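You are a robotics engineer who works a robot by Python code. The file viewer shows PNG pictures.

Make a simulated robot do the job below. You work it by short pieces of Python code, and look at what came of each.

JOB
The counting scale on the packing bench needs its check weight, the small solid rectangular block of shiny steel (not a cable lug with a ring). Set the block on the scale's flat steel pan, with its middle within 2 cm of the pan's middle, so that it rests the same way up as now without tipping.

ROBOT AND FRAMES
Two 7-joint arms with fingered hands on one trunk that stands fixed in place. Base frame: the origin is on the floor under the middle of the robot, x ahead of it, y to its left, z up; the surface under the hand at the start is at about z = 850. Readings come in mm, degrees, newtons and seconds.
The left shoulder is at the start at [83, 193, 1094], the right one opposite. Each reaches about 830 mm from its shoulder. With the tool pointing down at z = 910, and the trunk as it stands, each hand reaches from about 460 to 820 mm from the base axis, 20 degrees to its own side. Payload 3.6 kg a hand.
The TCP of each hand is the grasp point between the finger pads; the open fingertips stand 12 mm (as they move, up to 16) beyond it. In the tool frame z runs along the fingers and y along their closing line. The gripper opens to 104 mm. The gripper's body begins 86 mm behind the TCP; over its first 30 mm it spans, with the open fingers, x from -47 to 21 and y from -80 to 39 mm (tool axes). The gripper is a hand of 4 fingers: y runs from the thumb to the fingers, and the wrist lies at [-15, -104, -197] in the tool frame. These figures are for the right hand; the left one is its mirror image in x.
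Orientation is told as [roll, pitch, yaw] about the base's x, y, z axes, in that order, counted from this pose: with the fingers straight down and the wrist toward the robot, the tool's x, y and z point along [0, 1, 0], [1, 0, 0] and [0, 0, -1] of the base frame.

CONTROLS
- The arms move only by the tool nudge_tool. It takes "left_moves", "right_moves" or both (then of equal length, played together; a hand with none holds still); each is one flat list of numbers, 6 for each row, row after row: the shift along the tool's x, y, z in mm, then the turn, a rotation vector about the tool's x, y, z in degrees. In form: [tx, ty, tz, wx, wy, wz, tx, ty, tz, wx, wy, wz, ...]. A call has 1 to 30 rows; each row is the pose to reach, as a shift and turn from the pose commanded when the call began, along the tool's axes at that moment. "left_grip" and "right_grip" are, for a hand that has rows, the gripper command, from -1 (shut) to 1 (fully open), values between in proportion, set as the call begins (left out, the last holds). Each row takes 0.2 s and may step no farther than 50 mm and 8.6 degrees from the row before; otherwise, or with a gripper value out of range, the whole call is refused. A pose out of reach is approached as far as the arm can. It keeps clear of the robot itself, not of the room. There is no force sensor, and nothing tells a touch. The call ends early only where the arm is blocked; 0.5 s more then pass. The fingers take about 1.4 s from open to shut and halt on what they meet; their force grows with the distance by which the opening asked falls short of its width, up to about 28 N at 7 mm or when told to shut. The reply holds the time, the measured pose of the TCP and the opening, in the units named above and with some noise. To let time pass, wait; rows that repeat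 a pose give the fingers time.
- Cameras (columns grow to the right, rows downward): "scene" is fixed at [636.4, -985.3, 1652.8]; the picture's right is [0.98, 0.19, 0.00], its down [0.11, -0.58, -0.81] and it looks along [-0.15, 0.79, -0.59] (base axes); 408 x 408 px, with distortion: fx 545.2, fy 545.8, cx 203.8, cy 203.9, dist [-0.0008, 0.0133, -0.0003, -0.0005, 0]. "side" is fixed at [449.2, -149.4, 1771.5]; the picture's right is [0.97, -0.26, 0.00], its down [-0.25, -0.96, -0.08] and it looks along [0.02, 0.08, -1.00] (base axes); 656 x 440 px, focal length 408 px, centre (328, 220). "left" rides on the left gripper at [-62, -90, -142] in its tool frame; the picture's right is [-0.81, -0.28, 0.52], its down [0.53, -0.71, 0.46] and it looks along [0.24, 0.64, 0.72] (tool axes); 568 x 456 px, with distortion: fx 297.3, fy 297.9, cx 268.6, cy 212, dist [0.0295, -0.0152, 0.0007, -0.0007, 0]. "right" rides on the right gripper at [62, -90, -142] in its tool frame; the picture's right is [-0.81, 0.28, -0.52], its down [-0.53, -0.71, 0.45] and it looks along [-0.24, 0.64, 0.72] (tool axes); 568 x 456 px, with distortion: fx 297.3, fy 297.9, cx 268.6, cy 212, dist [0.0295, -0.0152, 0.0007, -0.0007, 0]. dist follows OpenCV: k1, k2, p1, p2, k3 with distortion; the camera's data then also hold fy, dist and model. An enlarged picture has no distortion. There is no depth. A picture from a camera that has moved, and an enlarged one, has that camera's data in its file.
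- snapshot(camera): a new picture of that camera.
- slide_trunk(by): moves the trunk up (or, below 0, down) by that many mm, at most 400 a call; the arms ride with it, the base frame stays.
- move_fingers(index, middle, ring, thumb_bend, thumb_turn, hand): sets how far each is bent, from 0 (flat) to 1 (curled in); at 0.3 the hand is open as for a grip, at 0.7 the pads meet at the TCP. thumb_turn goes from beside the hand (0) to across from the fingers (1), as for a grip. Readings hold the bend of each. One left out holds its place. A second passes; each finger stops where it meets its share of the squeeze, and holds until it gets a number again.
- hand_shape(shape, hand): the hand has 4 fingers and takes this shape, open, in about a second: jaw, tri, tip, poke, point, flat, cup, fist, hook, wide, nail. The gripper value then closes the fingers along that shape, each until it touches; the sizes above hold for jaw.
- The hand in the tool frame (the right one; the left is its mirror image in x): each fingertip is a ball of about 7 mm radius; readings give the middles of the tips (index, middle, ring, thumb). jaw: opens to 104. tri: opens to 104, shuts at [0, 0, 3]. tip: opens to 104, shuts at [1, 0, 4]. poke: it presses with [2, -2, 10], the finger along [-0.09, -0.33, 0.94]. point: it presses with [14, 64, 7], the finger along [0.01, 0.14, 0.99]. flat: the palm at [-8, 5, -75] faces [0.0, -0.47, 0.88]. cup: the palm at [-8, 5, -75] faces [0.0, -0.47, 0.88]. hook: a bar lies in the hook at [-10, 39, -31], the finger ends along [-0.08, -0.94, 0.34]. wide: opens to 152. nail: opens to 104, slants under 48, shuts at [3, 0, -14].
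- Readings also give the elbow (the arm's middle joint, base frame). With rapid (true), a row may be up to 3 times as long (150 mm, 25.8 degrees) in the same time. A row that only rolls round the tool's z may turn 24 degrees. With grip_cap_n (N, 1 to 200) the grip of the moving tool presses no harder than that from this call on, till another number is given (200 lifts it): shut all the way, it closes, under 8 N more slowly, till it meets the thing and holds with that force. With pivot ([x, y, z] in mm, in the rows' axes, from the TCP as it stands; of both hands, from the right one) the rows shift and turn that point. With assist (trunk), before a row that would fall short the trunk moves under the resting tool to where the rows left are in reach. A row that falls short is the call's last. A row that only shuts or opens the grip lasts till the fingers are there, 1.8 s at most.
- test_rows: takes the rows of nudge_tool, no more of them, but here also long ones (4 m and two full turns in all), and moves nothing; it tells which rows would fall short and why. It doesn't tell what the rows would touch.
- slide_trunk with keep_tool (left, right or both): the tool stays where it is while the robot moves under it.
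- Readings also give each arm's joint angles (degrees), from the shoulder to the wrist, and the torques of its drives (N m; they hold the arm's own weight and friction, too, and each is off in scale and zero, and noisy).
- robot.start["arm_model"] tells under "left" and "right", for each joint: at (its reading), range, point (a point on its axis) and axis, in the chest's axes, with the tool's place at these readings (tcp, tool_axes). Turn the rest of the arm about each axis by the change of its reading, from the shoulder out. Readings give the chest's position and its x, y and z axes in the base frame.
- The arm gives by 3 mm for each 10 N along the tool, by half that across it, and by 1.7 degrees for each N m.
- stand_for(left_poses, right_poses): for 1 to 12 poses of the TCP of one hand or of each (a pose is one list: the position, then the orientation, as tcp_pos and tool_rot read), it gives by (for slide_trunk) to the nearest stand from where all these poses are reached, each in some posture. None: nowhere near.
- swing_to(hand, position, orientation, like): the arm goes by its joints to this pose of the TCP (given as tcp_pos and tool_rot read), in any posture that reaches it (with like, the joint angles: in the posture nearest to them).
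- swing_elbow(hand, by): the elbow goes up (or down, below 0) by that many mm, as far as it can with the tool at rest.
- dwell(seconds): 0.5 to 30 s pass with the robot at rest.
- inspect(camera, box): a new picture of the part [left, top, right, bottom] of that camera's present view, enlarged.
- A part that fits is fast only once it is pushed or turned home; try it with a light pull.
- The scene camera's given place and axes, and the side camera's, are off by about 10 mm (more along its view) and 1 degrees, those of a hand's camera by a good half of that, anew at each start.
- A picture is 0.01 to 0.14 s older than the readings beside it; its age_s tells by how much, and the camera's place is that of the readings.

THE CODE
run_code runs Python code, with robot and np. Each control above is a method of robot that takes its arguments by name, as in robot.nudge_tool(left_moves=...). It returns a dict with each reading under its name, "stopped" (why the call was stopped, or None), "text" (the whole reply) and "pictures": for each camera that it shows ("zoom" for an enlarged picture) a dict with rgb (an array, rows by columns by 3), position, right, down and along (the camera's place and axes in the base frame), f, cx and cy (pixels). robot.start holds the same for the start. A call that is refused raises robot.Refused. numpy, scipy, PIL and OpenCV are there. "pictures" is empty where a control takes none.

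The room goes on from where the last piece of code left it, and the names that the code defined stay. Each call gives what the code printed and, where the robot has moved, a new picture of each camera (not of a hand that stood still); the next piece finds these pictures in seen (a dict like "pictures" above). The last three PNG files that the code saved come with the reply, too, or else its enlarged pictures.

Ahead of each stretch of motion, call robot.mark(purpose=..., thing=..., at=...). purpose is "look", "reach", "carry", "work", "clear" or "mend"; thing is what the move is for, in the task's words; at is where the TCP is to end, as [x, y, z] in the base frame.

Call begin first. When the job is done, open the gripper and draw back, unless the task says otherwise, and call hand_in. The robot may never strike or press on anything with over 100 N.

Request:
begin()

```text
The code runs in /workdir/runs/start0.
clock: 0.0
left_tcp_pos: [536.2, 114.3, 1166.0]
left_tool_rot: [0.0, -0.1, 0.0]
left_gripper_width: 103.9
left_shape: jaw
left_bend: [0.3, 0.3, 0.3, 0.3, 0.97]
left_fingertips: [[-6.2, 58.1, 2.6], [11.4, 59.2, 4.6], [28.1, 59.8, -0.5], [-0.6, -59.1, 1.5]]
left_joint angles: [134.1, 29.6, -51.7, 96.0, 68.1, -115.2, 53.8]
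left_joint torques: [14.1, -1.02, 4.79, 0.15, -0.44, 0.39, 0.05]
left_elbow: [355.3, 326.3, 1168.2]
right_tcp_pos: [452.0, -368.1, 1147.8]
right_tool_rot: [0.0, -0.2, 0.0]
right_gripper_width: 103.6
right_shape: jaw
right_bend: [0.3, 0.3, 0.3, 0.3, 0.97]
right_fingertips: [[5.6, 57.4, 2.9], [-10.7, 58.8, 4.8], [-27.8, 59.1, 0.1], [0.0, -59.0, 1.5]]
right_joint angles: [37.8, 113.0, 25.7, 105.3, 106.7, -76.8, 24.7]
right_joint torques: [7.04, 10.72, 5.92, -3.41, -0.3, 0.81, -0.19]
right_elbow: [95.1, -476.1, 1230.2]
trunk travel left (down, up): [-325.0, 211.0]
chest position: [66.0, -1.4, 1104.6]
chest axes: [[0.8388, 0.0003, -0.5444], [-0.0004, 1.0, 0.0], [0.5444, 0.0002, 0.8388]]
at 0 s; pictures: scene, right, left, side
```

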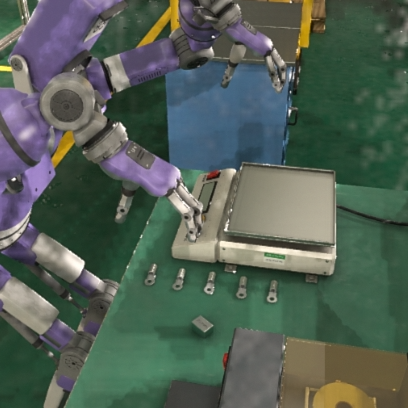

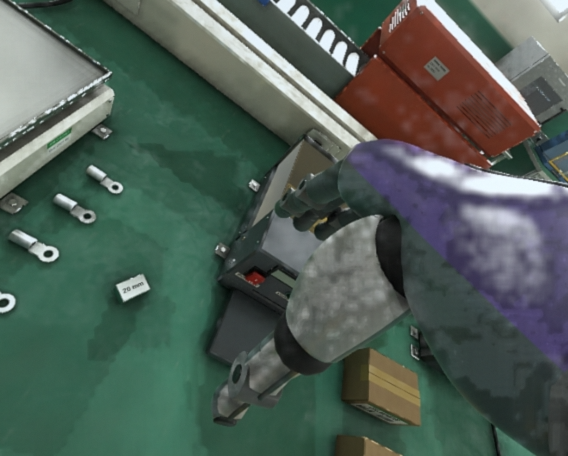

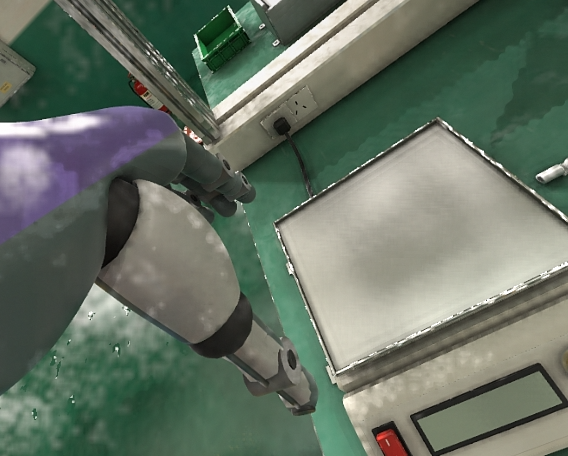

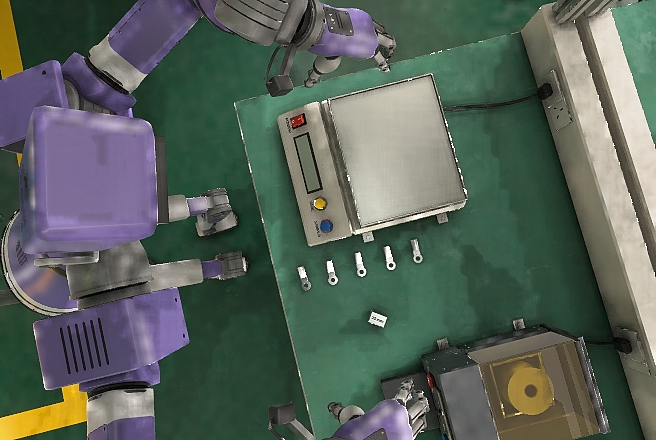

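```python
import numpy as np
from PIL import Image
S=robot.start
print(S.keys())
for k,p in S['pictures'].items():
    print(k,{a:b for a,b in p.items() if a!='rgb'})
print(S['arm_model'])
Z={}
Z['side_b']=robot.inspect(camera='side',box=[350,295,406,345])['pictures']['zoom']
Z['scene_b']=robot.inspect(camera='scene',box=[175,298,231,354])['pictures']['zoom']
Z['right_b']=robot.inspect(camera='right',box=[100,256,164,320])['pictures']['zoom']
for k,p in Z.items():
    print(k,p['rgb'].shape,{a:b for a,b in p.items() if a!='rgb'})
    Image.fromarray(p['rgb']).save(k+'.png')
```

```text
dict_keys(['stopped', 'text', 'clock', 'left_tcp_pos', 'left_tool_rot', 'left_gripper_width', 'left_shape', 'left_bend', 'left_fingertips', 'left_joint angles', 'left_joint torques', 'left_elbow', 'right_tcp_pos', 'right_tool_rot', 'right_gripper_width', 'right_shape', 'right_bend', 'right_fingertips', 'right_joint angles', 'right_joint torques', 'right_elbow', 'trunk travel left (down, up)', 'chest position', 'chest axes', 'pictures', 'arm_model'])
scene {'position': array([ 636.4, -985.3, 1652.8]), 'right': array([0.9821, 0.1884, 0.    ]), 'down': array([ 0.1116, -0.5817, -0.8057]), 'along': array([-0.1518,  0.7913, -0.5923]), 'f': 545.2, 'cx': 203.8, 'cy': 203.9, 'fy': 545.8, 'dist': array([-0.0008,  0.0133, -0.0003, -0.0005,  0.    ]), 'model': 'radial', 'age_s': 0.041}
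right {'position': array([ 360.4, -305.1, 1289.9]), 'right': array([ 0.2727, -0.8105,  0.5183]), 'down': array([-0.7124, -0.5322, -0.4575]), 'along': array([ 0.6466, -0.2445, -0.7226]), 'f': 297.3, 'cx': 268.6, 'cy': 212.0, 'fy': 297.9, 'dist': array([ 0.0295, -0.0152,  0.0007, -0.0007,  0.    ]), 'model': 'radial', 'age_s': 0.055}
left {'position': array([ 444.9,   51.2, 1308. ]), 'right': array([-0.2747, -0.8114, -0.5158]), 'down': array([-0.7135,  0.5317, -0.4563]), 'along': array([ 0.6445,  0.2426, -0.725 ]), 'f': 297.3, 'cx': 268.6, 'cy': 212.0, 'fy': 297.9, 'dist': array([ 0.0295, -0.0152,  0.0007, -0.0007,  0.    ]), 'model': 'radial', 'age_s': 0.025}
side {'position': array([ 449.2, -149.4, 1771.5]), 'right': array([ 0.9667, -0.2557,  0.    ]), 'down': array([-0.2549, -0.9635, -0.0823]), 'along': array([ 0.021 ,  0.0796, -0.9966]), 'f': 407.7, 'cx': 328.0, 'cy': 220.0, 'age_s': 0.039}
{'left': {'at': [134.07, 29.61, -51.68, 95.96, 68.15, -115.17, 53.77], 'range': [[-66.0, 170.0], [-23.0, 147.0], [-147.0, 147.0], [2.0, 144.0], [-164.0, 164.0], [-115.0, 115.0], [-172.0, 172.0]], 'point': [[20.0, 124.6, 0.0], [20.0, 192.6, 0.0], [78.5, 238.9, 56.6], [210.4, 326.9, 209.5], [208.1, 271.9, 289.0], [165.7, 129.0, 416.0], [217.4, 129.0, 397.1]], 'axis': [[0.0, -1.0, 0.0], [-0.6955, 0.0, 0.7185], [-0.6246, -0.4942, -0.6047], [0.7658, -0.539, -0.3506], [0.2167, 0.7297, -0.6485], [-0.2769, -0.5911, -0.7576], [-0.9394, 0.0008, 0.3427]], 'slides': [False, False, False, False, False, False, False], 'tcp': [360.6, 113.8, 307.3], 'tool_axes': [[0.0007, 1.0, -0.0003], [0.8391, -0.0004, 0.544], [0.544, -0.0007, -0.8391]]}, 'right': {'at': [37.75, 113.03, 25.7, 105.34, 106.68, -76.84, 24.71], 'range': [[-66.0, 170.0], [-23.0, 147.0], [-147.0, 147.0], [2.0, 144.0], [-164.0, 164.0],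 [-115.0, 115.0], [-172.0, 172.0]], 'point': [[20.0, -124.6, 0.0], [20.0, -192.6, 0.0], [-2.4, -278.8, 28.9], [-41.1, -474.8, 121.8], [3.2, -461.9, 206.7], [104.1, -382.2, 354.5], [155.8, -382.2, 335.8]], 'axis': [[0.0, -1.0, 0.0], [-0.7906, 0.0, -0.6123], [-0.2395, -0.9203, 0.3093], [-0.8506, 0.3525, 0.3902], [0.5148, 0.407, 0.7546], [0.1416, -0.9084, 0.3934], [0.9405, -0.0005, -0.3397]], 'slides': [False, False, False, False, False, False, False], 'tcp': [299.4, -367.3, 246.4], 'tool_axes': [[0.0004, 1.0, -0.0004], [0.8373, -0.0002, 0.5467], [0.5467, -0.0005, -0.8373]]}}
side_b (440, 656, 3) {'position': array([ 449.2, -149.4, 1771.5]), 'right': array([ 0.9667, -0.2557,  0.    ]), 'down': array([-0.2549, -0.9635, -0.0823]), 'along': array([ 0.021 ,  0.0796, -0.9966]), 'f': 3587.9, 'cx': -112.0, 'cy': -660.0, 'age_s': 0.039}
scene_b (408, 408, 3) {'position': array([ 636.4, -985.3, 1652.8]), 'right': array([0.9821, 0.1884, 0.    ]), 'down': array([ 0.1116, -0.5817, -0.8057]), 'along': array([-0.1518,  0.7913, -0.5923]), 'f': 3970.3, 'cx': 209.5, 'cy': -684.3, 'age_s': 0.041}
right_b (453, 568, 3) {'position': array([ 360.4, -305.1, 1289.9]), 'right': array([ 0.2727, -0.8105,  0.5183]), 'down': array([-0.7124, -0.5322, -0.4575]), 'along': array([ 0.6466, -0.2445, -0.7226]), 'f': 2122.8, 'cx': 1250.7, 'cy': -310.1, 'age_s': 0.055}
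at 0 s; pictures: side_b.png, scene_b.png, right_b.png
```

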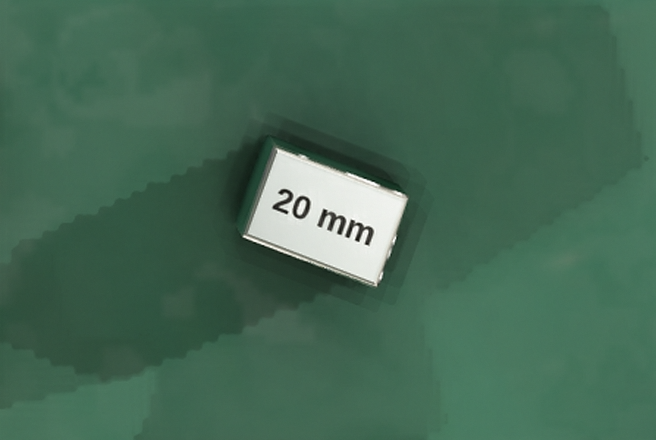

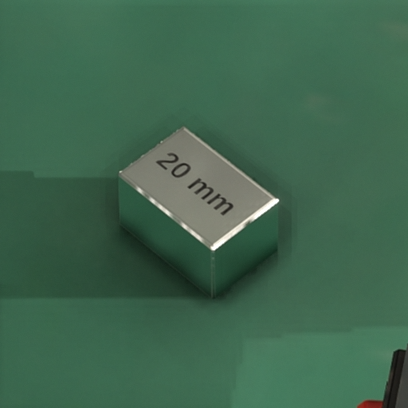

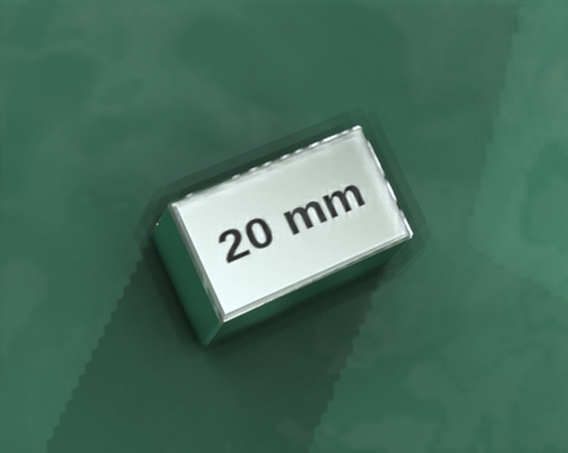

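```python
import cv2
def ray(p,uv):
    u,v=uv
    fy=p.get('fy',p['f'])
    if 'dist' in p and p['dist'] is not None:
        K=np.array([[p['f'],0,p['cx']],[0,fy,p['cy']],[0,0,1]])
        x,y=cv2.undistortPoints(np.array([[[u,v]]],float),K,np.array(p['dist'],float))[0,0]
    else:
        x,y=(u-p['cx'])/p['f'],(v-p['cy'])/fy
    d=np.array(p['right'])*x+np.array(p['down'])*y+np.array(p['along'])
    return np.array(p['position'],float),d/np.linalg.norm(d)
def onz(p,uv,z):
    o,d=ray(p,uv); return o+d*(z-o[2])/d[2]
def tri(obs):
    A=np.zeros((3,3));b=np.zeros(3);R=[]
    for p,uv in obs:
        o,d=ray(p,uv);M=np.eye(3)-np.outer(d,d);A+=M;b+=M@o;R.append((o,M))
    X=np.linalg.solve(A,b)
    return X,[round(float(np.linalg.norm(M@(X-o))),1) for o,M in R]
def proj(p,X):
    v=np.array(X,float)-p['position']
    c=np.array([v@p['right'],v@p['down'],v@p['along']])
    if 'dist' in p and p['dist'] is not None:
        K=np.array([[p['f'],0,p['cx']],[0,p.get('fy',p['f']),p['cy']],[0,0,1]])
        return cv2.projectPoints(c[None],np.zeros(3),np.zeros(3),K,np.array(p['dist'],float))[0][0,0]
    return np.array([p['cx']+p['f']*c[0]/c[2],p['cy']+p['f']*c[1]/c[2]])
np.set_printoptions(precision=1,suppress=True)
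# top corners: A (text top-left), B (text top-right), C (text bottom-right), D (text bottom-left)
cs={'side_b':[(276,148),(408,195),(377,287),(243,237)],
    'scene_b':[(184,127),(279,200),(213,250),(119,173)],
    'right_b':[(170,204),(359,126),(412,236),(223,321)]}
for i in range(4):
    print(i,tri([(Z[k],cs[k][i]) for k in cs]))
for k in cs:
    P=np.array([onz(Z[k],c,870) for c in cs[k]]);print(k,P.mean(0),[np.linalg.norm(P[i]-P[(i+1)%4]).round(1) for i in range(4)], np.degrees(np.arctan2(*(P[1]-P[0]+P[2]-P[3])[[1,0]])))
Z['side_p']=robot.inspect(camera='side',box=[270,60,490,260])['pictures']['zoom']
Z['scene_p']=robot.inspect(camera='scene',box=[205,145,355,295])['pictures']['zoom']
Z['right_p']=robot.inspect(camera='right',box=[0,0,284,330])['pictures']['zoom']
for k in ['side_p','scene_p','right_p']:
    Image.fromarray(Z[k]['rgb']).save(k+'.png')
```

```text
0 (array([ 498.7, -292.4,  868.9]), [11.6, 2.7, 9.6])
1 (array([ 527.4, -312.2,  868.4]), [11.4, 3.1, 9.3])
2 (array([ 513.8, -331.7,  868.7]), [11.6, 3.0, 9.7])
3 (array([ 485. , -311.3,  869.3]), [11.6, 2.5, 9.8])
side_b [ 517.2 -315.2  870. ] [np.float64(34.5), np.float64(23.7), np.float64(35.1), np.float64(23.2)] -34.613827083896666
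scene_b [ 504.1 -310.4  870. ] [np.float64(34.7), np.float64(23.5), np.float64(35.0), np.float64(22.8)] -34.96051533191891
right_b [ 496.  -309.8  870. ] [np.float64(34.9), np.float64(23.6), np.float64(35.0), np.float64(23.4)] -36.006693758242214
at 0 s; pictures: side_p.png, scene_p.png, right_p.png
```

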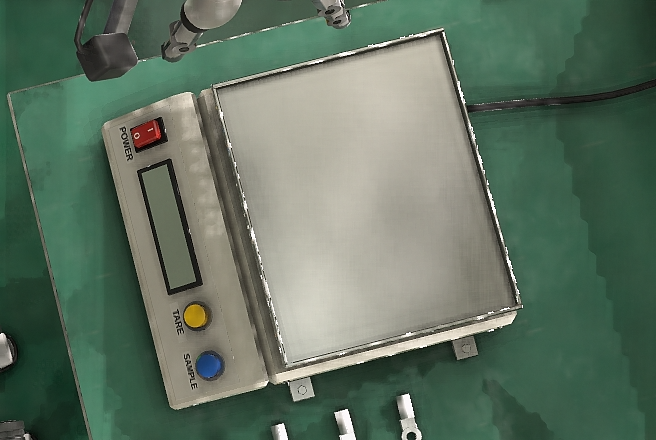

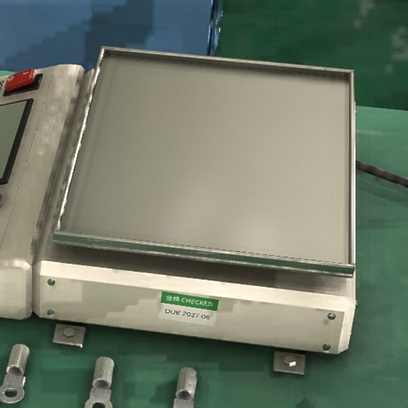

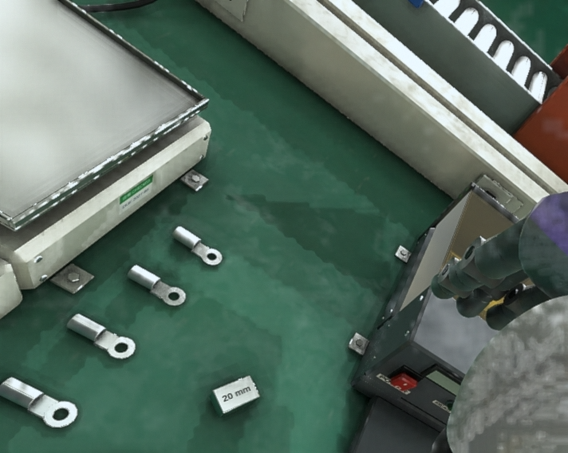

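```python
from scipy.spatial.transform import Rotation as Rot
R0=np.array([[0,1,0],[1,0,0],[0,0,-1]],float).T
def Rtool(rpy): return Rot.from_euler('xyz',rpy,degrees=True).as_matrix()@R0
def tips(r,h): return np.array(r[h+'_tcp_pos'])+np.array(r[h+'_fingertips'])@Rtool(r[h+'_tool_rot']).T
def zoom(name,cam,box,marks=None):
    p=robot.inspect(camera=cam,box=box)['pictures']['zoom'];Z[name]=p
    im=p['rgb'].copy()
    if marks is not None:
        for X in marks:
            u=proj(p,X);cv2.drawMarker(im,(int(round(u[0])),int(round(u[1]))),(255,0,0),cv2.MARKER_CROSS,10,1)
    Image.fromarray(im).save(name+'.png');return p
print(tips(S,'left'),tips(S,'right'))
zoom('left_p','left',[250,90,568,456],tips(S,'left'))
zoom('right_t','right',[190,160,400,440],tips(S,'right'))
zoom('side_tl','side',[290,25,410,105],tips(S,'left'))
```

```text
[[ 594.3  108.1 1163.5]
 [ 595.4  125.7 1161.5]
 [ 596.   142.4 1166.6]
 [ 477.1  113.7 1164.4]] [[ 509.4 -362.5 1145.1]
 [ 510.8 -378.8 1143.2]
 [ 511.1 -395.9 1147.9]
 [ 393.  -368.1 1146.1]]
at 0 s; pictures: left_p.png, right_t.png, side_tl.png
```

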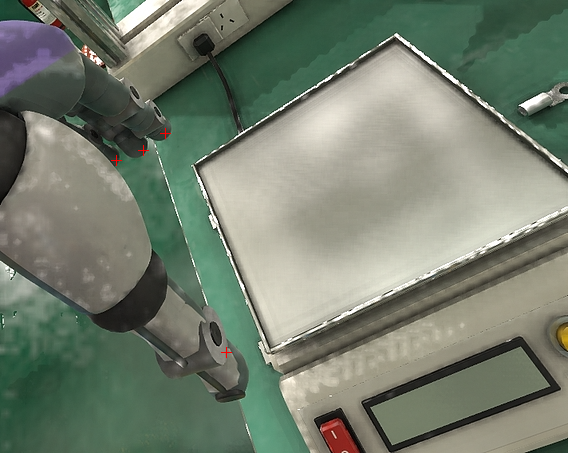

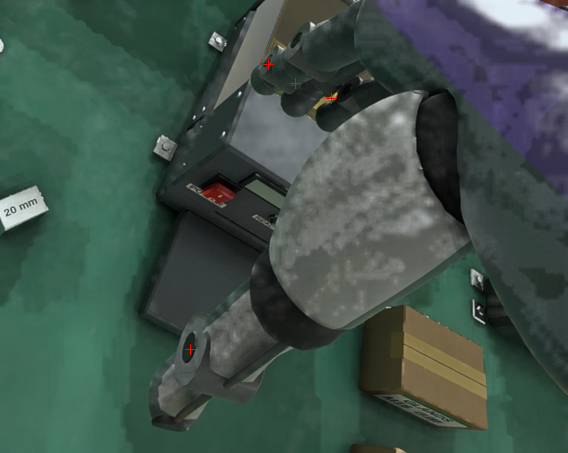

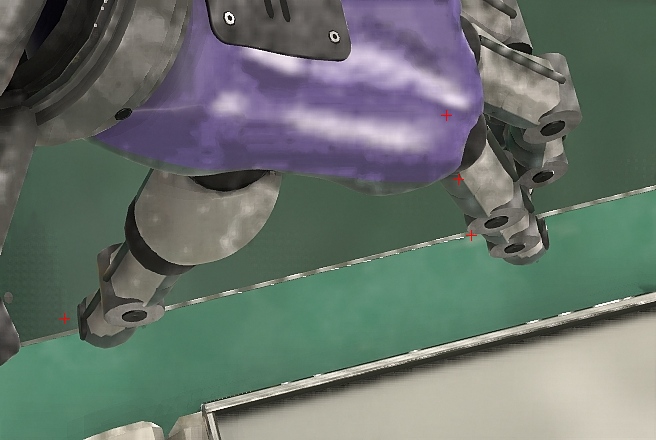

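```python
zoom('side_tr','side',[320,365,440,440],tips(S,'right'))
zoom('scene_tr','scene',[105,150,215,260],tips(S,'right'))
zoom('scene_tl','scene',[205,15,305,115],tips(S,'left'))
```

```text
at 0 s; pictures: side_tr.png, scene_tr.png, scene_tl.png
```

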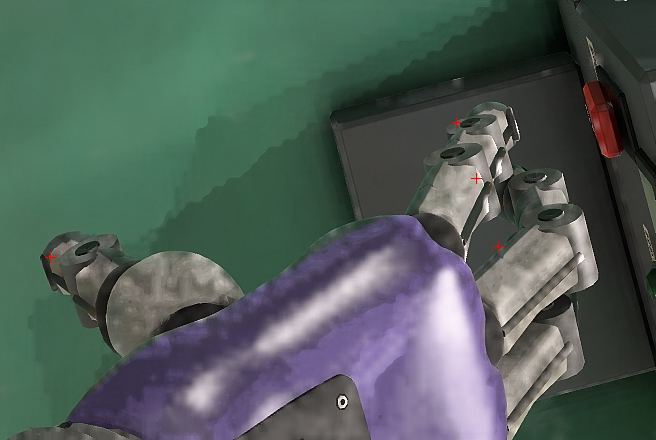

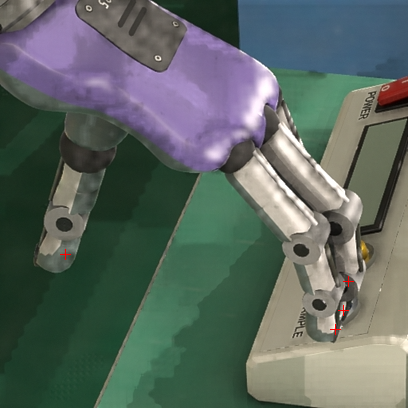

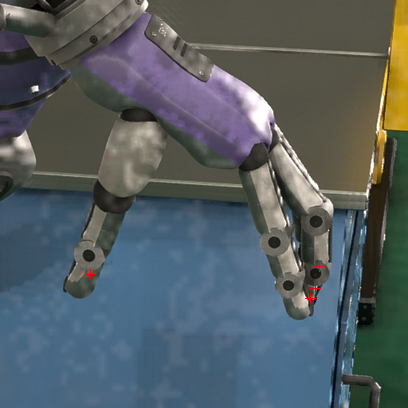

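```python
P0=S['pictures']
def patch(cam,uv,half=14,size=300):
    u,v=uv
    p=robot.inspect(camera=cam,box=[int(u-half),int(v-half),int(u+half),int(v+half)])['pictures']['zoom']
    h,w=p['rgb'].shape[:2]; m=min(h,w); x0=(w-m)//2; y0=(h-m)//2
    s=size/m
    q=dict(p); q['rgb']=cv2.resize(p['rgb'][y0:y0+m,x0:x0+m],(size,size),interpolation=cv2.INTER_AREA)
    q['f']=p['f']*s; q['cx']=(p['cx']-x0+.5)*s-.5; q['cy']=(p['cy']-y0+.5)*s-.5
    return q
def mosaic(name,items,cols=4,size=300):
    rows=(len(items)+cols-1)//cols
    M=np.zeros((rows*size,cols*size,3),np.uint8); out={}
    for i,(lab,cam,uv,half) in enumerate(items):
        q=patch(cam,uv,half,size); r,c=divmod(i,cols)
        im=q['rgb'].copy()
        cv2.putText(im,lab,(4,14),cv2.FONT_HERSHEY_SIMPLEX,0.45,(255,255,0),1)
        im[0,:]=255;im[:,0]=255
        M[r*size:(r+1)*size,c*size:(c+1)*size]=im
        q['cx']+=c*size;q['cy']+=r*size;q['cam']=cam
        out[lab]=q
    Image.fromarray(M).save(name+'.png');return out
MA=mosaic('mA',[('side NL','side',(329,99),20),('side FL','side',(432,74),20),('side FR','side',(467,199),20),('side NR','side',(359,227),20),
 ('scene NL','scene',(243,163),20),('scene FL','scene',(334,172),20),('scene FR','scene',(334,245),20),('scene NR','scene',(226,232),20),
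 ('left NL','left',(333,373),24),('left FL','left',(275,224),24),('left FR','left',(437,119),24),('right FR','right',(108,75),24)])
MB=mosaic('mB',[('right thumb','right',(230,405),36),('right idx','right',(298,212),30),('left thumb','left',(298,397),36),('left idx','left',(234,196),30),
 ('side Lthumb','side',(313,80),18),('side Lidx','side',(385,66),18),('side Rthumb','side',(336,409),18),('side Ridx','side',(408,388),18),
 ('scene Lthumb','scene',(226,80),18),('scene Lidx','scene',(278,85),18),('scene Rthumb','scene',(121,215),18),('scene Ridx','scene',(193,233),18)])
```

```text
at 0 s; pictures: mA.png, mB.png
```

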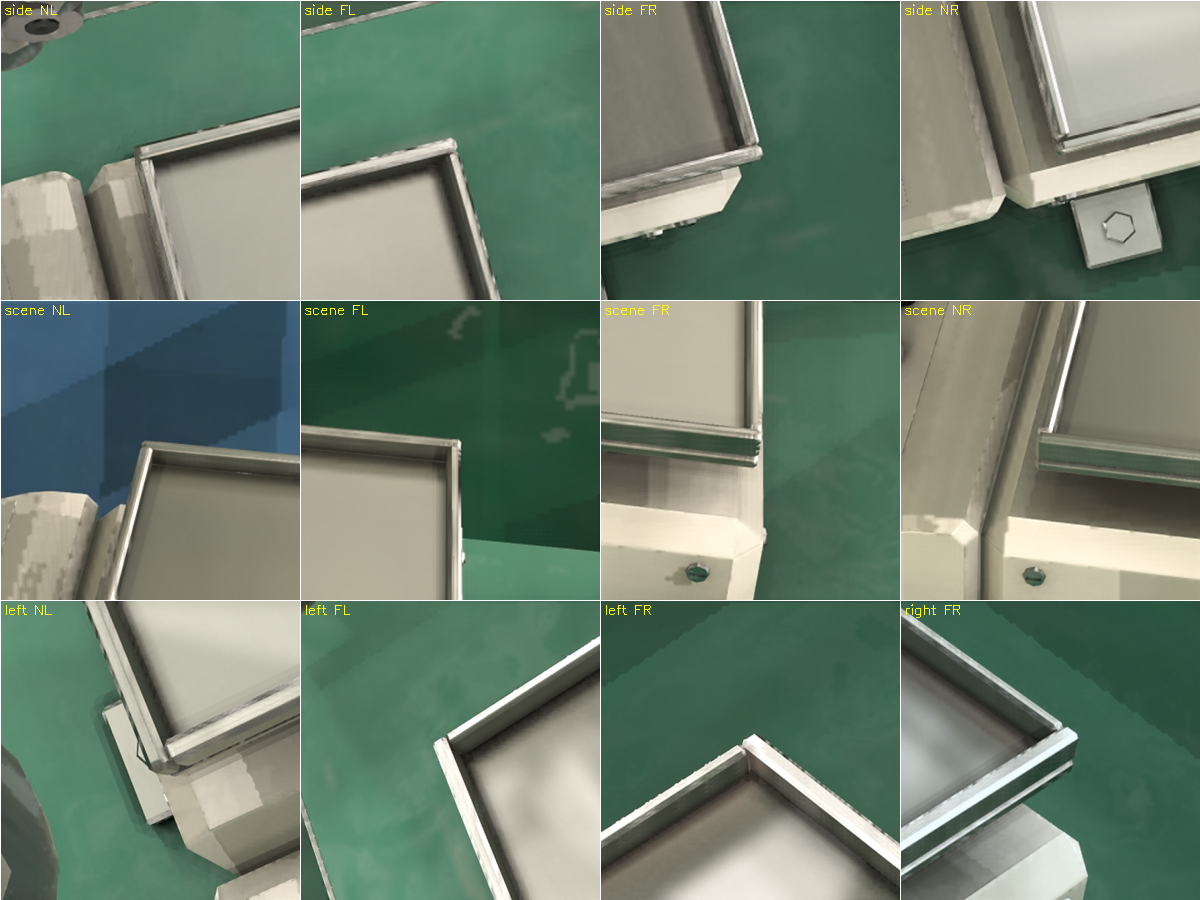

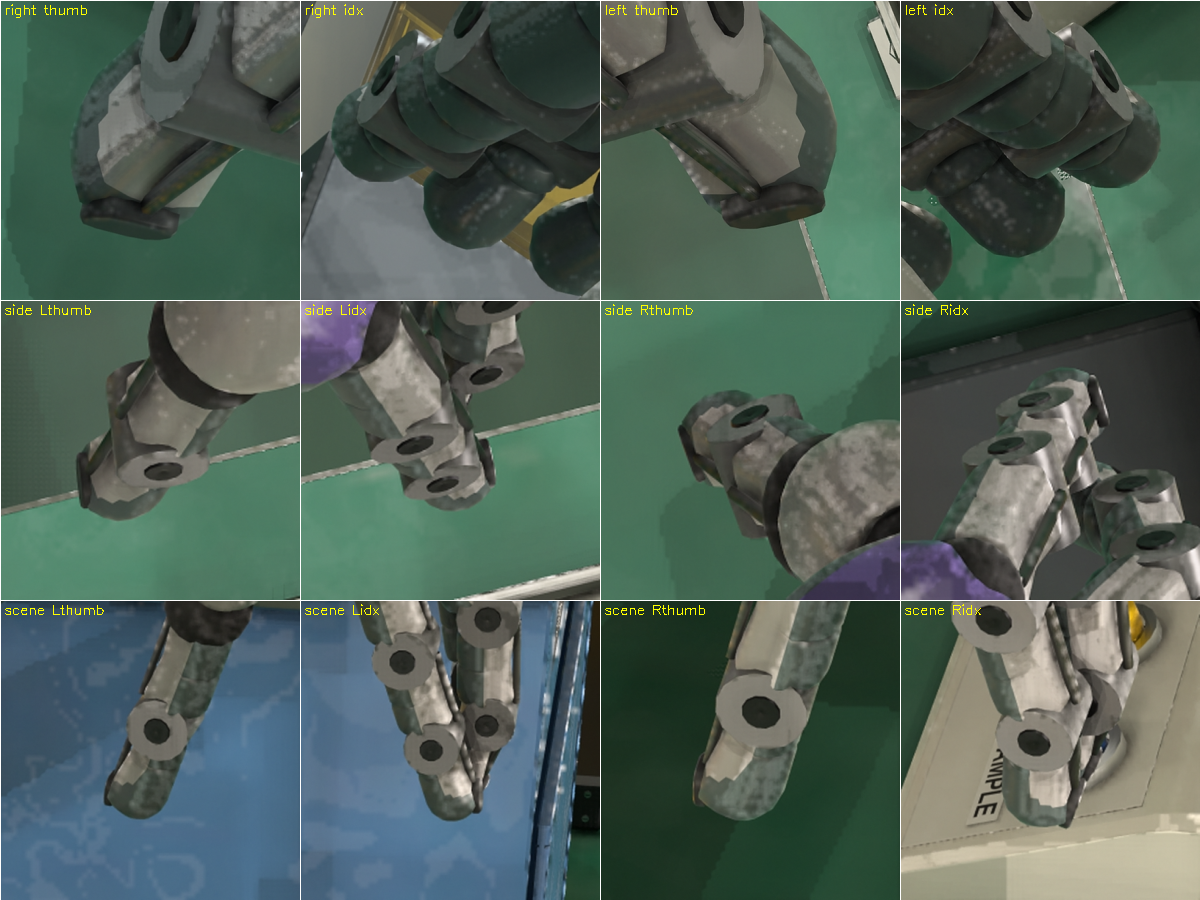

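```python
MC=mosaic('mC',[('side lug2','side',(334,280),12),('side lug5','side',(418,259),12),('side foot2','side',(442,218),12),('side disp1','side',(442,344),12),
 ('scene lug2','scene',(177,286),12),('scene lug5','scene',(272,299),12),('scene foot2','scene',(311,278),12),('scene yel','scene',(203,217),12),
 ('right lug2','right',(2+6,301),16),('right lug5','right',(115,187),16),('right foot2','right',(102,131),16),('right disp1','right',(221,249),16)])
MD=mosaic('mD',[('side lug3','side',(362,272),12),('side lug4','side',(391,265),12),('side sw','side',(298,121),14),('side lcd','side',(308,163),34),
 ('scene lug3','scene',(209,290),12),('scene lug4','scene',(241,294),12),('scene sw','scene',(213,176),14),('scene lcd','scene',(207,196),22),
 ('right lug3','right',(48,254),16),('right lug4','right',(87,216),16),('left lcdL','left',(420,432),24),('left lcdR','left',(546,384),24)])
```

```text
Traceback (most recent call last):
  File "code6", line 2, in <module>
    MC=mosaic('mC',[('side lug2','side',(334,280),12),('side lug5','side',(418,259),12),('side foot2','side',(442,218),12),('side disp1','side',(442,344),12),
  File "code5", line 15, in mosaic
    q=patch(cam,uv,half,size); r,c=divmod(i,cols)
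  File "code5", line 5, in patch
    p=robot.inspect(camera=cam,box=[int(u-half),int(v-half),int(u+half),int(v+half)])['pictures']['zoom']
      ~~~~~~~~~~~~~^^^^^^^^^^^^^^^^^^^^^^^^^^^^^^^^^^^^^^^^^^^^^^^^^^^^^^^^^^^^^^^^^^
Refused: -8 is not a number from 0 to 568
at 0 s; pictures: 043_zoom.png, 044_zoom.png, 045_zoom.png
```

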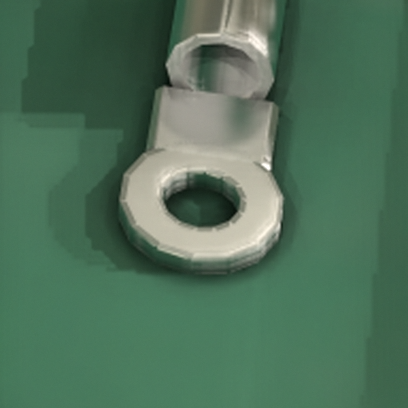

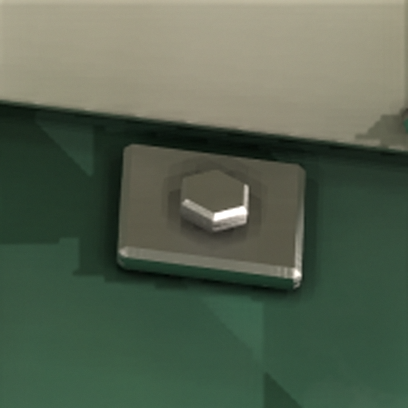

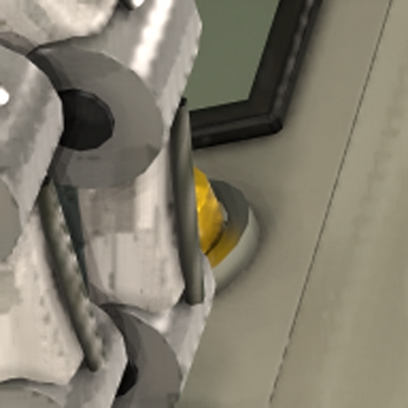

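```python
MC=mosaic('mC',[('side lug2','side',(334,280),12),('side lug5','side',(418,259),12),('side foot2','side',(442,218),12),('side disp1','side',(442,344),12),
 ('scene lug2','scene',(177,286),12),('scene lug5','scene',(272,299),12),('scene foot2','scene',(311,278),12),('left lug5','left',(548,168),19),
 ('right lug2','right',(16,301),16),('right lug5','right',(115,187),16),('right foot2','right',(102,131),16),('right disp1','right',(221,249),16)])
MD=mosaic('mD',[('side lug3','side',(362,272),12),('side lug4','side',(391,265),12),('side foot1','side',(368,237),12),('side lcd','side',(308,163),34),
 ('scene lug3','scene',(209,290),12),('scene lug4','scene',(241,294),12),('scene foot1','scene',(230,268),12),('scene lcd','scene',(207,196),22),
 ('right lug3','right',(48,254),16),('right lug4','right',(87,216),16),('right foot1','right',(16,203),16),('left lcd','left',(488,376),79)])
```

```text
at 0 s; pictures: mC.png, mD.png
```

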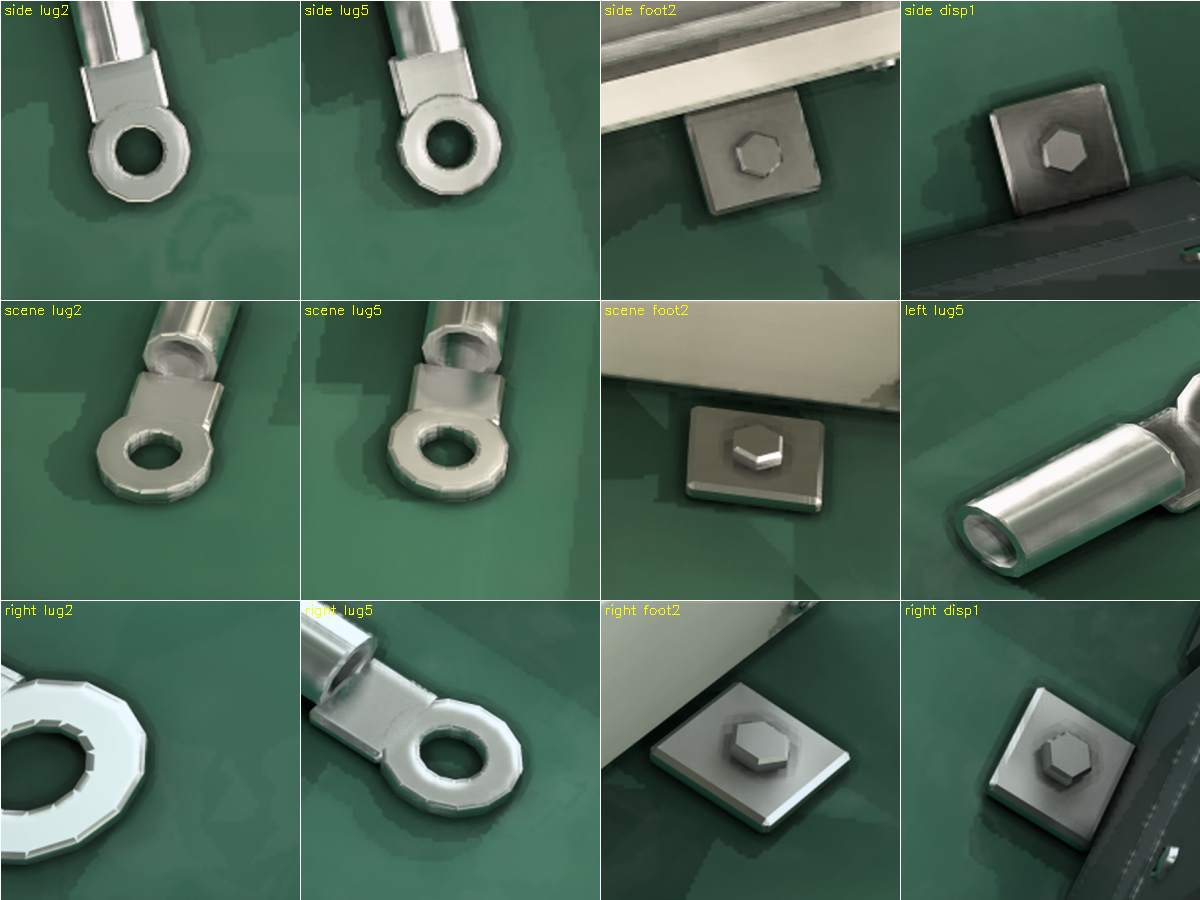

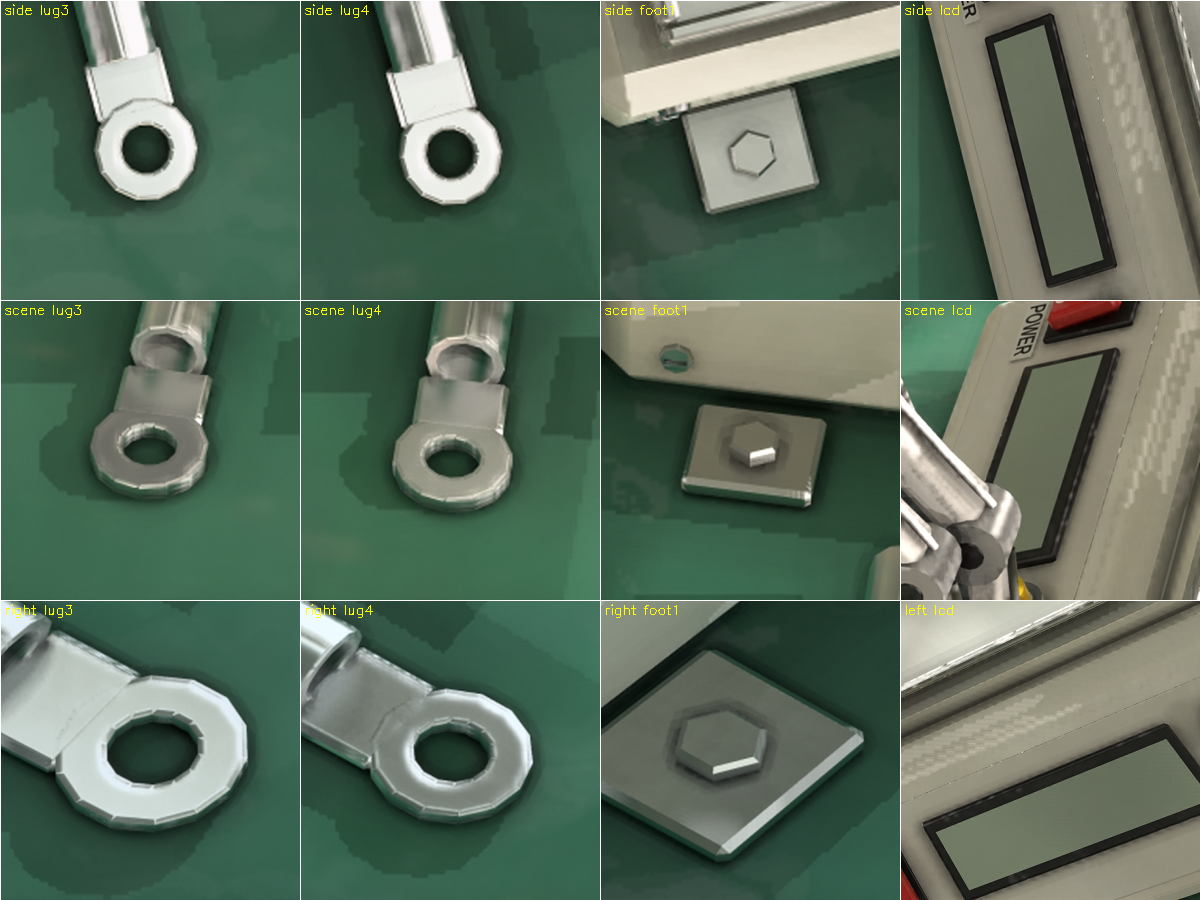

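```python
from scipy.optimize import least_squares
for k in ['side_b','scene_b','right_b']: Z[k]['cam']=k.split('_')[0]
OBS=[] # (point, pic, uv, sigma_px)
def add(pt,p,uv,s=2.0): OBS.append((pt,p,np.array(uv,float),s))
for k in cs:
    for i in range(4): add('b%d'%i,Z[k],cs[k][i],2.5)
for lab,uv in {'side NL':(136,147),'side FL':(455,139),'side FR':(762,155),'side NR':(1058,148),'scene NL':(143,441),'scene FL':(461,440),'scene FR':(760,432),'scene NR':(1039,433),
   'left NL':(153,762),'left FL':(434,745),'left FR':(753,735),'right FR':(1077,735)}.items(): add(lab.split()[1],MA[lab],uv,3)
for lab,uv in {'side lug2':(140,151),'side lug5':(450,144),'side foot2':(759,155),'side disp1':(1064,150),'scene lug2':(155,449),'scene lug5':(448,446),'scene foot2':(758,441),
   'right lug2':(36,768),'right lug5':(453,754),'right foot2':(760,741),'right disp1':(1068,754)}.items(): add(lab.split()[1],MC[lab],uv,2.5)
for lab,uv in {'side lug3':(147,149),'side lug4':(451,155),'side foot1':(752,153),'scene lug3':(149,444),'scene lug4':(453,456),'scene foot1':(755,438),'right lug3':(153,747),'right lug4':(453,751),'right foot1':(721,738)}.items(): add(lab.split()[1],MD[lab],uv,2.5)
add('lcdNL',MD['side lcd'],(993,42),2);add('lcdFL',MD['side lcd'],(1046,25),2);add('lcdFR',MD['side lcd'],(1105,260),2)
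add('lcdNL',MD['scene lcd'],(1032,378),2);add('lcdFL',MD['scene lcd'],(1105,361),2);add('lcdFR',MD['scene lcd'],(1043,548),2)
add('lcdNL',MD['left lcd'],(971,890),1.5);add('lcdFL',MD['left lcd'],(936,833),1.5);add('lcdFR',MD['left lcd'],(1167,738),1.5)
# joint caps seen by several cameras
add('Lthcap',MB['side Lthumb'],(163,471),3);add('Lthcap',MB['scene Lthumb'],(156,732),3);add('Lthcap',MB['left thumb'],(728,2),6)
add('Rthcap',MB['side Rthumb'],(750,416),3);add('Rthcap',MB['right thumb'],(178,28),5)
add('Licap',MB['side Lidx'],(436,485),3);add('Licap',MB['scene Lidx'],(431,750),3);add('Licap',MB['left idx'],(1103,70),4)
add('Ricap',MB['side Ridx'],(1035,400),3);add('Ricap',MB['right idx'],(385,74),4)
KN={}
tl,tr=tips(S,'left'),tips(S,'right')
KN.update({'Li':tl[0],'Lm':tl[1],'Lt':tl[3],'Ri':tr[0],'Rm':tr[1],'Rr':tr[2],'Rt':tr[3]})
add('Ri',MB['right idx'],(378,134),8);add('Rm',MB['right idx'],(471,201),6);add('Rr',MB['right idx'],(578,247),8);add('Rt',MB['right thumb'],(135,160),15)
add('Li',MB['left idx'],(1112,140),8);add('Lm',MB['left idx'],(1015,206),6);add('Lt',MB['left thumb'],(770,148),15)
add('Lt',MB['scene Lthumb'],(140,791),5);add('Li',MB['scene Lidx'],(451,796),5);add('Rt',MB['scene Rthumb'],(741,783),6);add('Rr',MB['scene Ridx'],(1036,795),6)
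add('Lt',MB['side Lthumb'],(122,481),8);add('Li',MB['side Lidx'],(455,476),8);add('Rt',MB['side Rthumb'],(720,430),8);add('Ri',MB['side Ridx'],(1063,403),8)
CAMS=['scene','side','left','right']
def corr(p,c):
    # c: shift (3) and rotvec in degrees (3) in the camera's own axes
    A=np.array([p['right'],p['down'],p['along']]).T
    U,_,Vt=np.linalg.svd(A);A=U@Vt
    B=A@Rot.from_rotvec(np.radians(c[3:6])).as_matrix()
    q=dict(p);q['position']=np.array(p['position'])+A@c[:3];q['right'],q['down'],q['along']=B.T
    return q
def solve(verbose=True,extra=None):
    names=sorted({o[0] for o in OBS})
    X0=[]
    for n in names:
        if n in KN: X0.append(KN[n])
        else:
            ob=[(o[1],o[2]) for o in OBS if o[0]==n]
            X0.append(tri(ob)[0] if len(ob)>1 else onz(ob[0][0],ob[0][1],860))
    x0=np.concatenate([np.zeros(24),np.ravel(X0)])
    def un(x): return {c:x[6*i:6*i+6] for i,c in enumerate(CAMS)},{n:x[24+3*i:27+3*i] for i,n in enumerate(names)}
    def res(x):
        C,X=un(x);r=[]
        for n,p,uv,s in OBS: r+=list((proj(corr(p,C[p['cam']]),X[n])-uv)/s)
        for c in CAMS:
            k=1 if c in('scene','side') else .6
            r+=list(C[c]/(k*np.array([8,8,14,.8,.8,.8])))
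        for n in KN:
            if n in X: r+=list((X[n]-KN[n])/1.0)
        zs=[X[n][2] for n in ['lug2','lug3','lug4','lug5']]; r+=list((np.array(zs)-np.mean(zs))/.4)
        zs=[X[n][2] for n in ['NL','FL','FR','NR']]; r+=list((np.array(zs)-np.mean(zs))/.4)
        zs=[X[n][2] for n in ['foot1','foot2','disp1']]; r+=list((np.array(zs)-np.mean(zs))/.4)
        zs=[X['b%d'%i][2] for i in range(4)]; r+=list((np.array(zs)-np.mean(zs))/.3)
        if extra: r+=list(extra(C,X))
        return np.array(r)
    o=least_squares(res,x0,loss='soft_l1',x_scale='jac')
    C,X=un(o.x);r=res(o.x)
    cov=np.linalg.inv(o.jac.T@o.jac);sd=un(np.sqrt(np.diag(cov)))[1]
    if verbose:
        print('cost',o.cost,len(r))
        for c in C: print(c,np.round(C[c],2).tolist())
        for n in names: print(n,X[n],sd[n])
        for i,ob in enumerate(OBS):
            if np.abs(r[2*i:2*i+2]).max()>2: print('  res',ob[0],ob[1]['cam'],r[2*i:2*i+2]*ob[3])
    return C,X
C,X=solve()
Bk=np.array([X['b%d'%i] for i in range(4)]);Pn=np.array([X[n] for n in ['NL','FL','FR','NR']])
print('block',Bk.mean(0),[np.linalg.norm(Bk[i]-Bk[(i+1)%4]).round(1) for i in range(4)],np.degrees(np.arctan2(*(Bk[1]-Bk[0]+Bk[2]-Bk[3])[[1,0]])))
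print('pan',Pn.mean(0),[np.linalg.norm(Pn[i]-Pn[(i+1)%4]).round(1) for i in range(4)])
```

```text
cost 20.564879537460584 216
scene [8.64, 3.37, -13.66, 0.28, -0.23, 0.08]
side [-5.21, 1.54, 0.16, 0.2, -0.47, -0.66]
left [0.23, 2.45, 13.94, 0.28, 0.58, 0.21]
right [1.08, -4.35, 6.71, 0.95, 0.06, -0.87]
FL [746.4 171.1 937.3] [1.8 1.8 1.7]
FR [ 746.  -108.2  937.3] [1.6 1.2 1.7]
Li [ 594.6  107.9 1163.5] [0.9 0.8 0.8]
Licap [ 588.3   99.6 1179.6] [1.1 1.  1.3]
Lm [ 595.9  125.6 1161.9] [1.  0.8 1. ]
Lt [ 476.5  113.6 1164.2] [1.  0.9 0.9]
Lthcap [ 482.4  104.3 1185. ] [1.  1.2 1.4]
NL [517.5 170.4 937.3] [1.5 1.6 1.7]
NR [ 516.2 -107.7  937.3] [1.2 1.2 1.7]
Ri [ 510. -362. 1145.] [1.  0.9 0.9]
Ricap [ 505.  -354.2 1160. ] [1.3 1.  1.8]
Rm [ 511.  -379.1 1143.5] [0.9 0.9 0.9]
Rr [ 510.9 -395.9 1148. ] [0.9 0.8 0.8]
Rt [ 391.7 -367.8 1145.6] [1.2 0.9 1. ]
Rthcap [ 398.3 -359.7 1163.7] [1.1 1.9 4.1]
b0 [ 500.5 -290.4  868.7] [1.3 1.  1.7]
b1 [ 529.4 -310.1  868.6] [1.4 1.1 1.7]
b2 [ 516.1 -329.6  868.6] [1.4 1.1 1.7]
b3 [ 487.2 -309.5  868.7] [1.3 1.1 1.7]
disp1 [ 634.9 -397.4  856.6] [1.6 1.4 1.9]
foot1 [ 534.9 -131.3  856.6] [1.2 1.1 1.8]
foot2 [ 707.9 -131.1  856.7] [1.6 1.3 1.8]
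lcdFL [456.9 117.2 900.5] [1.4 1.6 2.3]
lcdFR [457.1  -4.4 904.3] [1.2 1.3 1.9]
lcdNL [429.9 117.  889.9] [1.4 1.8 2.4]
lug2 [ 434.9 -205.1  852.4] [1.3 1.1 1.8]
lug3 [ 501.3 -202.6  852.4] [1.3 1.1 1.8]
lug4 [ 568.7 -204.6  852.4] [1.3 1.1 1.8]
lug5 [ 631.1 -204.5  852.3] [1.4 1.1 1.8]
block [ 508.3 -309.9  868.7] [np.float64(34.9), np.float64(23.7), np.float64(35.2), np.float64(23.3)] -34.53305850611925
pan [631.5  31.4 937.3] [np.float64(228.8), np.float64(279.3), np.float64(229.8), np.float64(278.1)]
at 0 s; pictures: none, as the robot has not moved
```

```python
# rim depth from the inner corners
def vert(p,top,bot,z):
    q=corr(p,C[p['cam']]);T=onz(q,top,z)
    zs=np.arange(z-20,z,.1);e=[np.linalg.norm(proj(q,[T[0],T[1],a])-bot) for a in zs]
    return T,zs[int(np.argmin(e))].round(1),round(min(e),1)
print(vert(MA['left FR'],(749,751),np.array([752,778]),937.3))
print(vert(MA['scene FL'],(447,447),np.array([445,463]),937.3))
print(vert(MA['scene NL'],(153,448),np.array([154,465]),937.3))
print('block height',vert(Z['scene_b'],(213,250),np.array([213,298]),868.7),vert(Z['right_b'],(223,321),np.array([208,345]),868.7))
def rows_from(p0,r0,poses):
    Ra=Rtool(r0);out=[]
    for p,r in poses:
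        out+=list(Ra.T@(np.array(p,float)-p0))+list(np.degrees(Rot.from_matrix(Ra.T@Rtool(r)).as_rotvec()))
    return [float(round(a,3)) for a in out]
p0=np.array(S['right_tcp_pos']);r0=np.array(S['right_tool_rot'])
for yaw2 in (55.5,35):
    way=[([509,-311,940],[0,0,55.5]),([509,-311,866],[0,0,55.5]),([515,-290,980],[0,0,55.5]),([631,31,990],[0,0,yaw2]),([631,31,946],[0,0,yaw2]),([600,-40,1050],[0,0,yaw2])]
    t=robot.test_rows(right_moves=rows_from(p0,r0,way));print(t['text'])
ME=mosaic('mE',[('scene FL','scene',(332,174),8),('scene NL','scene',(245,164),8),('left FR','left',(437,122),10),('right FR','right',(104,75),12)],cols=2,size=400)
```

```text
(array([ 742.5, -104.7,  937.3]), np.float64(928.5), np.float64(1.0))
(array([742. , 165.8, 937.3]), np.float64(931.1), np.float64(0.6))
(array([520. , 165.9, 937.3]), np.float64(930.7), np.float64(1.8))
block height (array([ 516. , -329.8,  868.7]), np.float64(850.2), np.float64(0.2)) (array([ 487.2, -309.5,  868.7]), np.float64(851.8), np.float64(1.9))
right hand would fall short: row 4, 5, 6 (row 4: joint 2 at its end (1 is at the shoulder); short by 78.0 mm and 0.0 degrees; another posture of the arm reaches the last pose; with assist the robot looks for a place from which the rows are in reach)
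right fingertips at the last pose, as now bent (base frame): [[627.0, 12.0, 1047.0], [642.0, 3.0, 1046.0], [656.0, -6.0, 1050.0], [566.0, -88.0, 1049.0]]
right hand would fall short: row 4, 5, 6 (row 4: joint 2 at its end (1 is at the shoulder); short by 74.0 mm and 4.0 degrees; another posture of the arm reaches the last pose; with assist the robot looks for a place from which the rows are in reach)
right fingertips at the last pose, as now bent (base frame): [[643.0, -1.0, 1047.0], [654.0, -14.0, 1046.0], [664.0, -28.0, 1050.0], [551.0, -73.0, 1049.0]]
at 0 s; pictures: scene, side, mE.png
```

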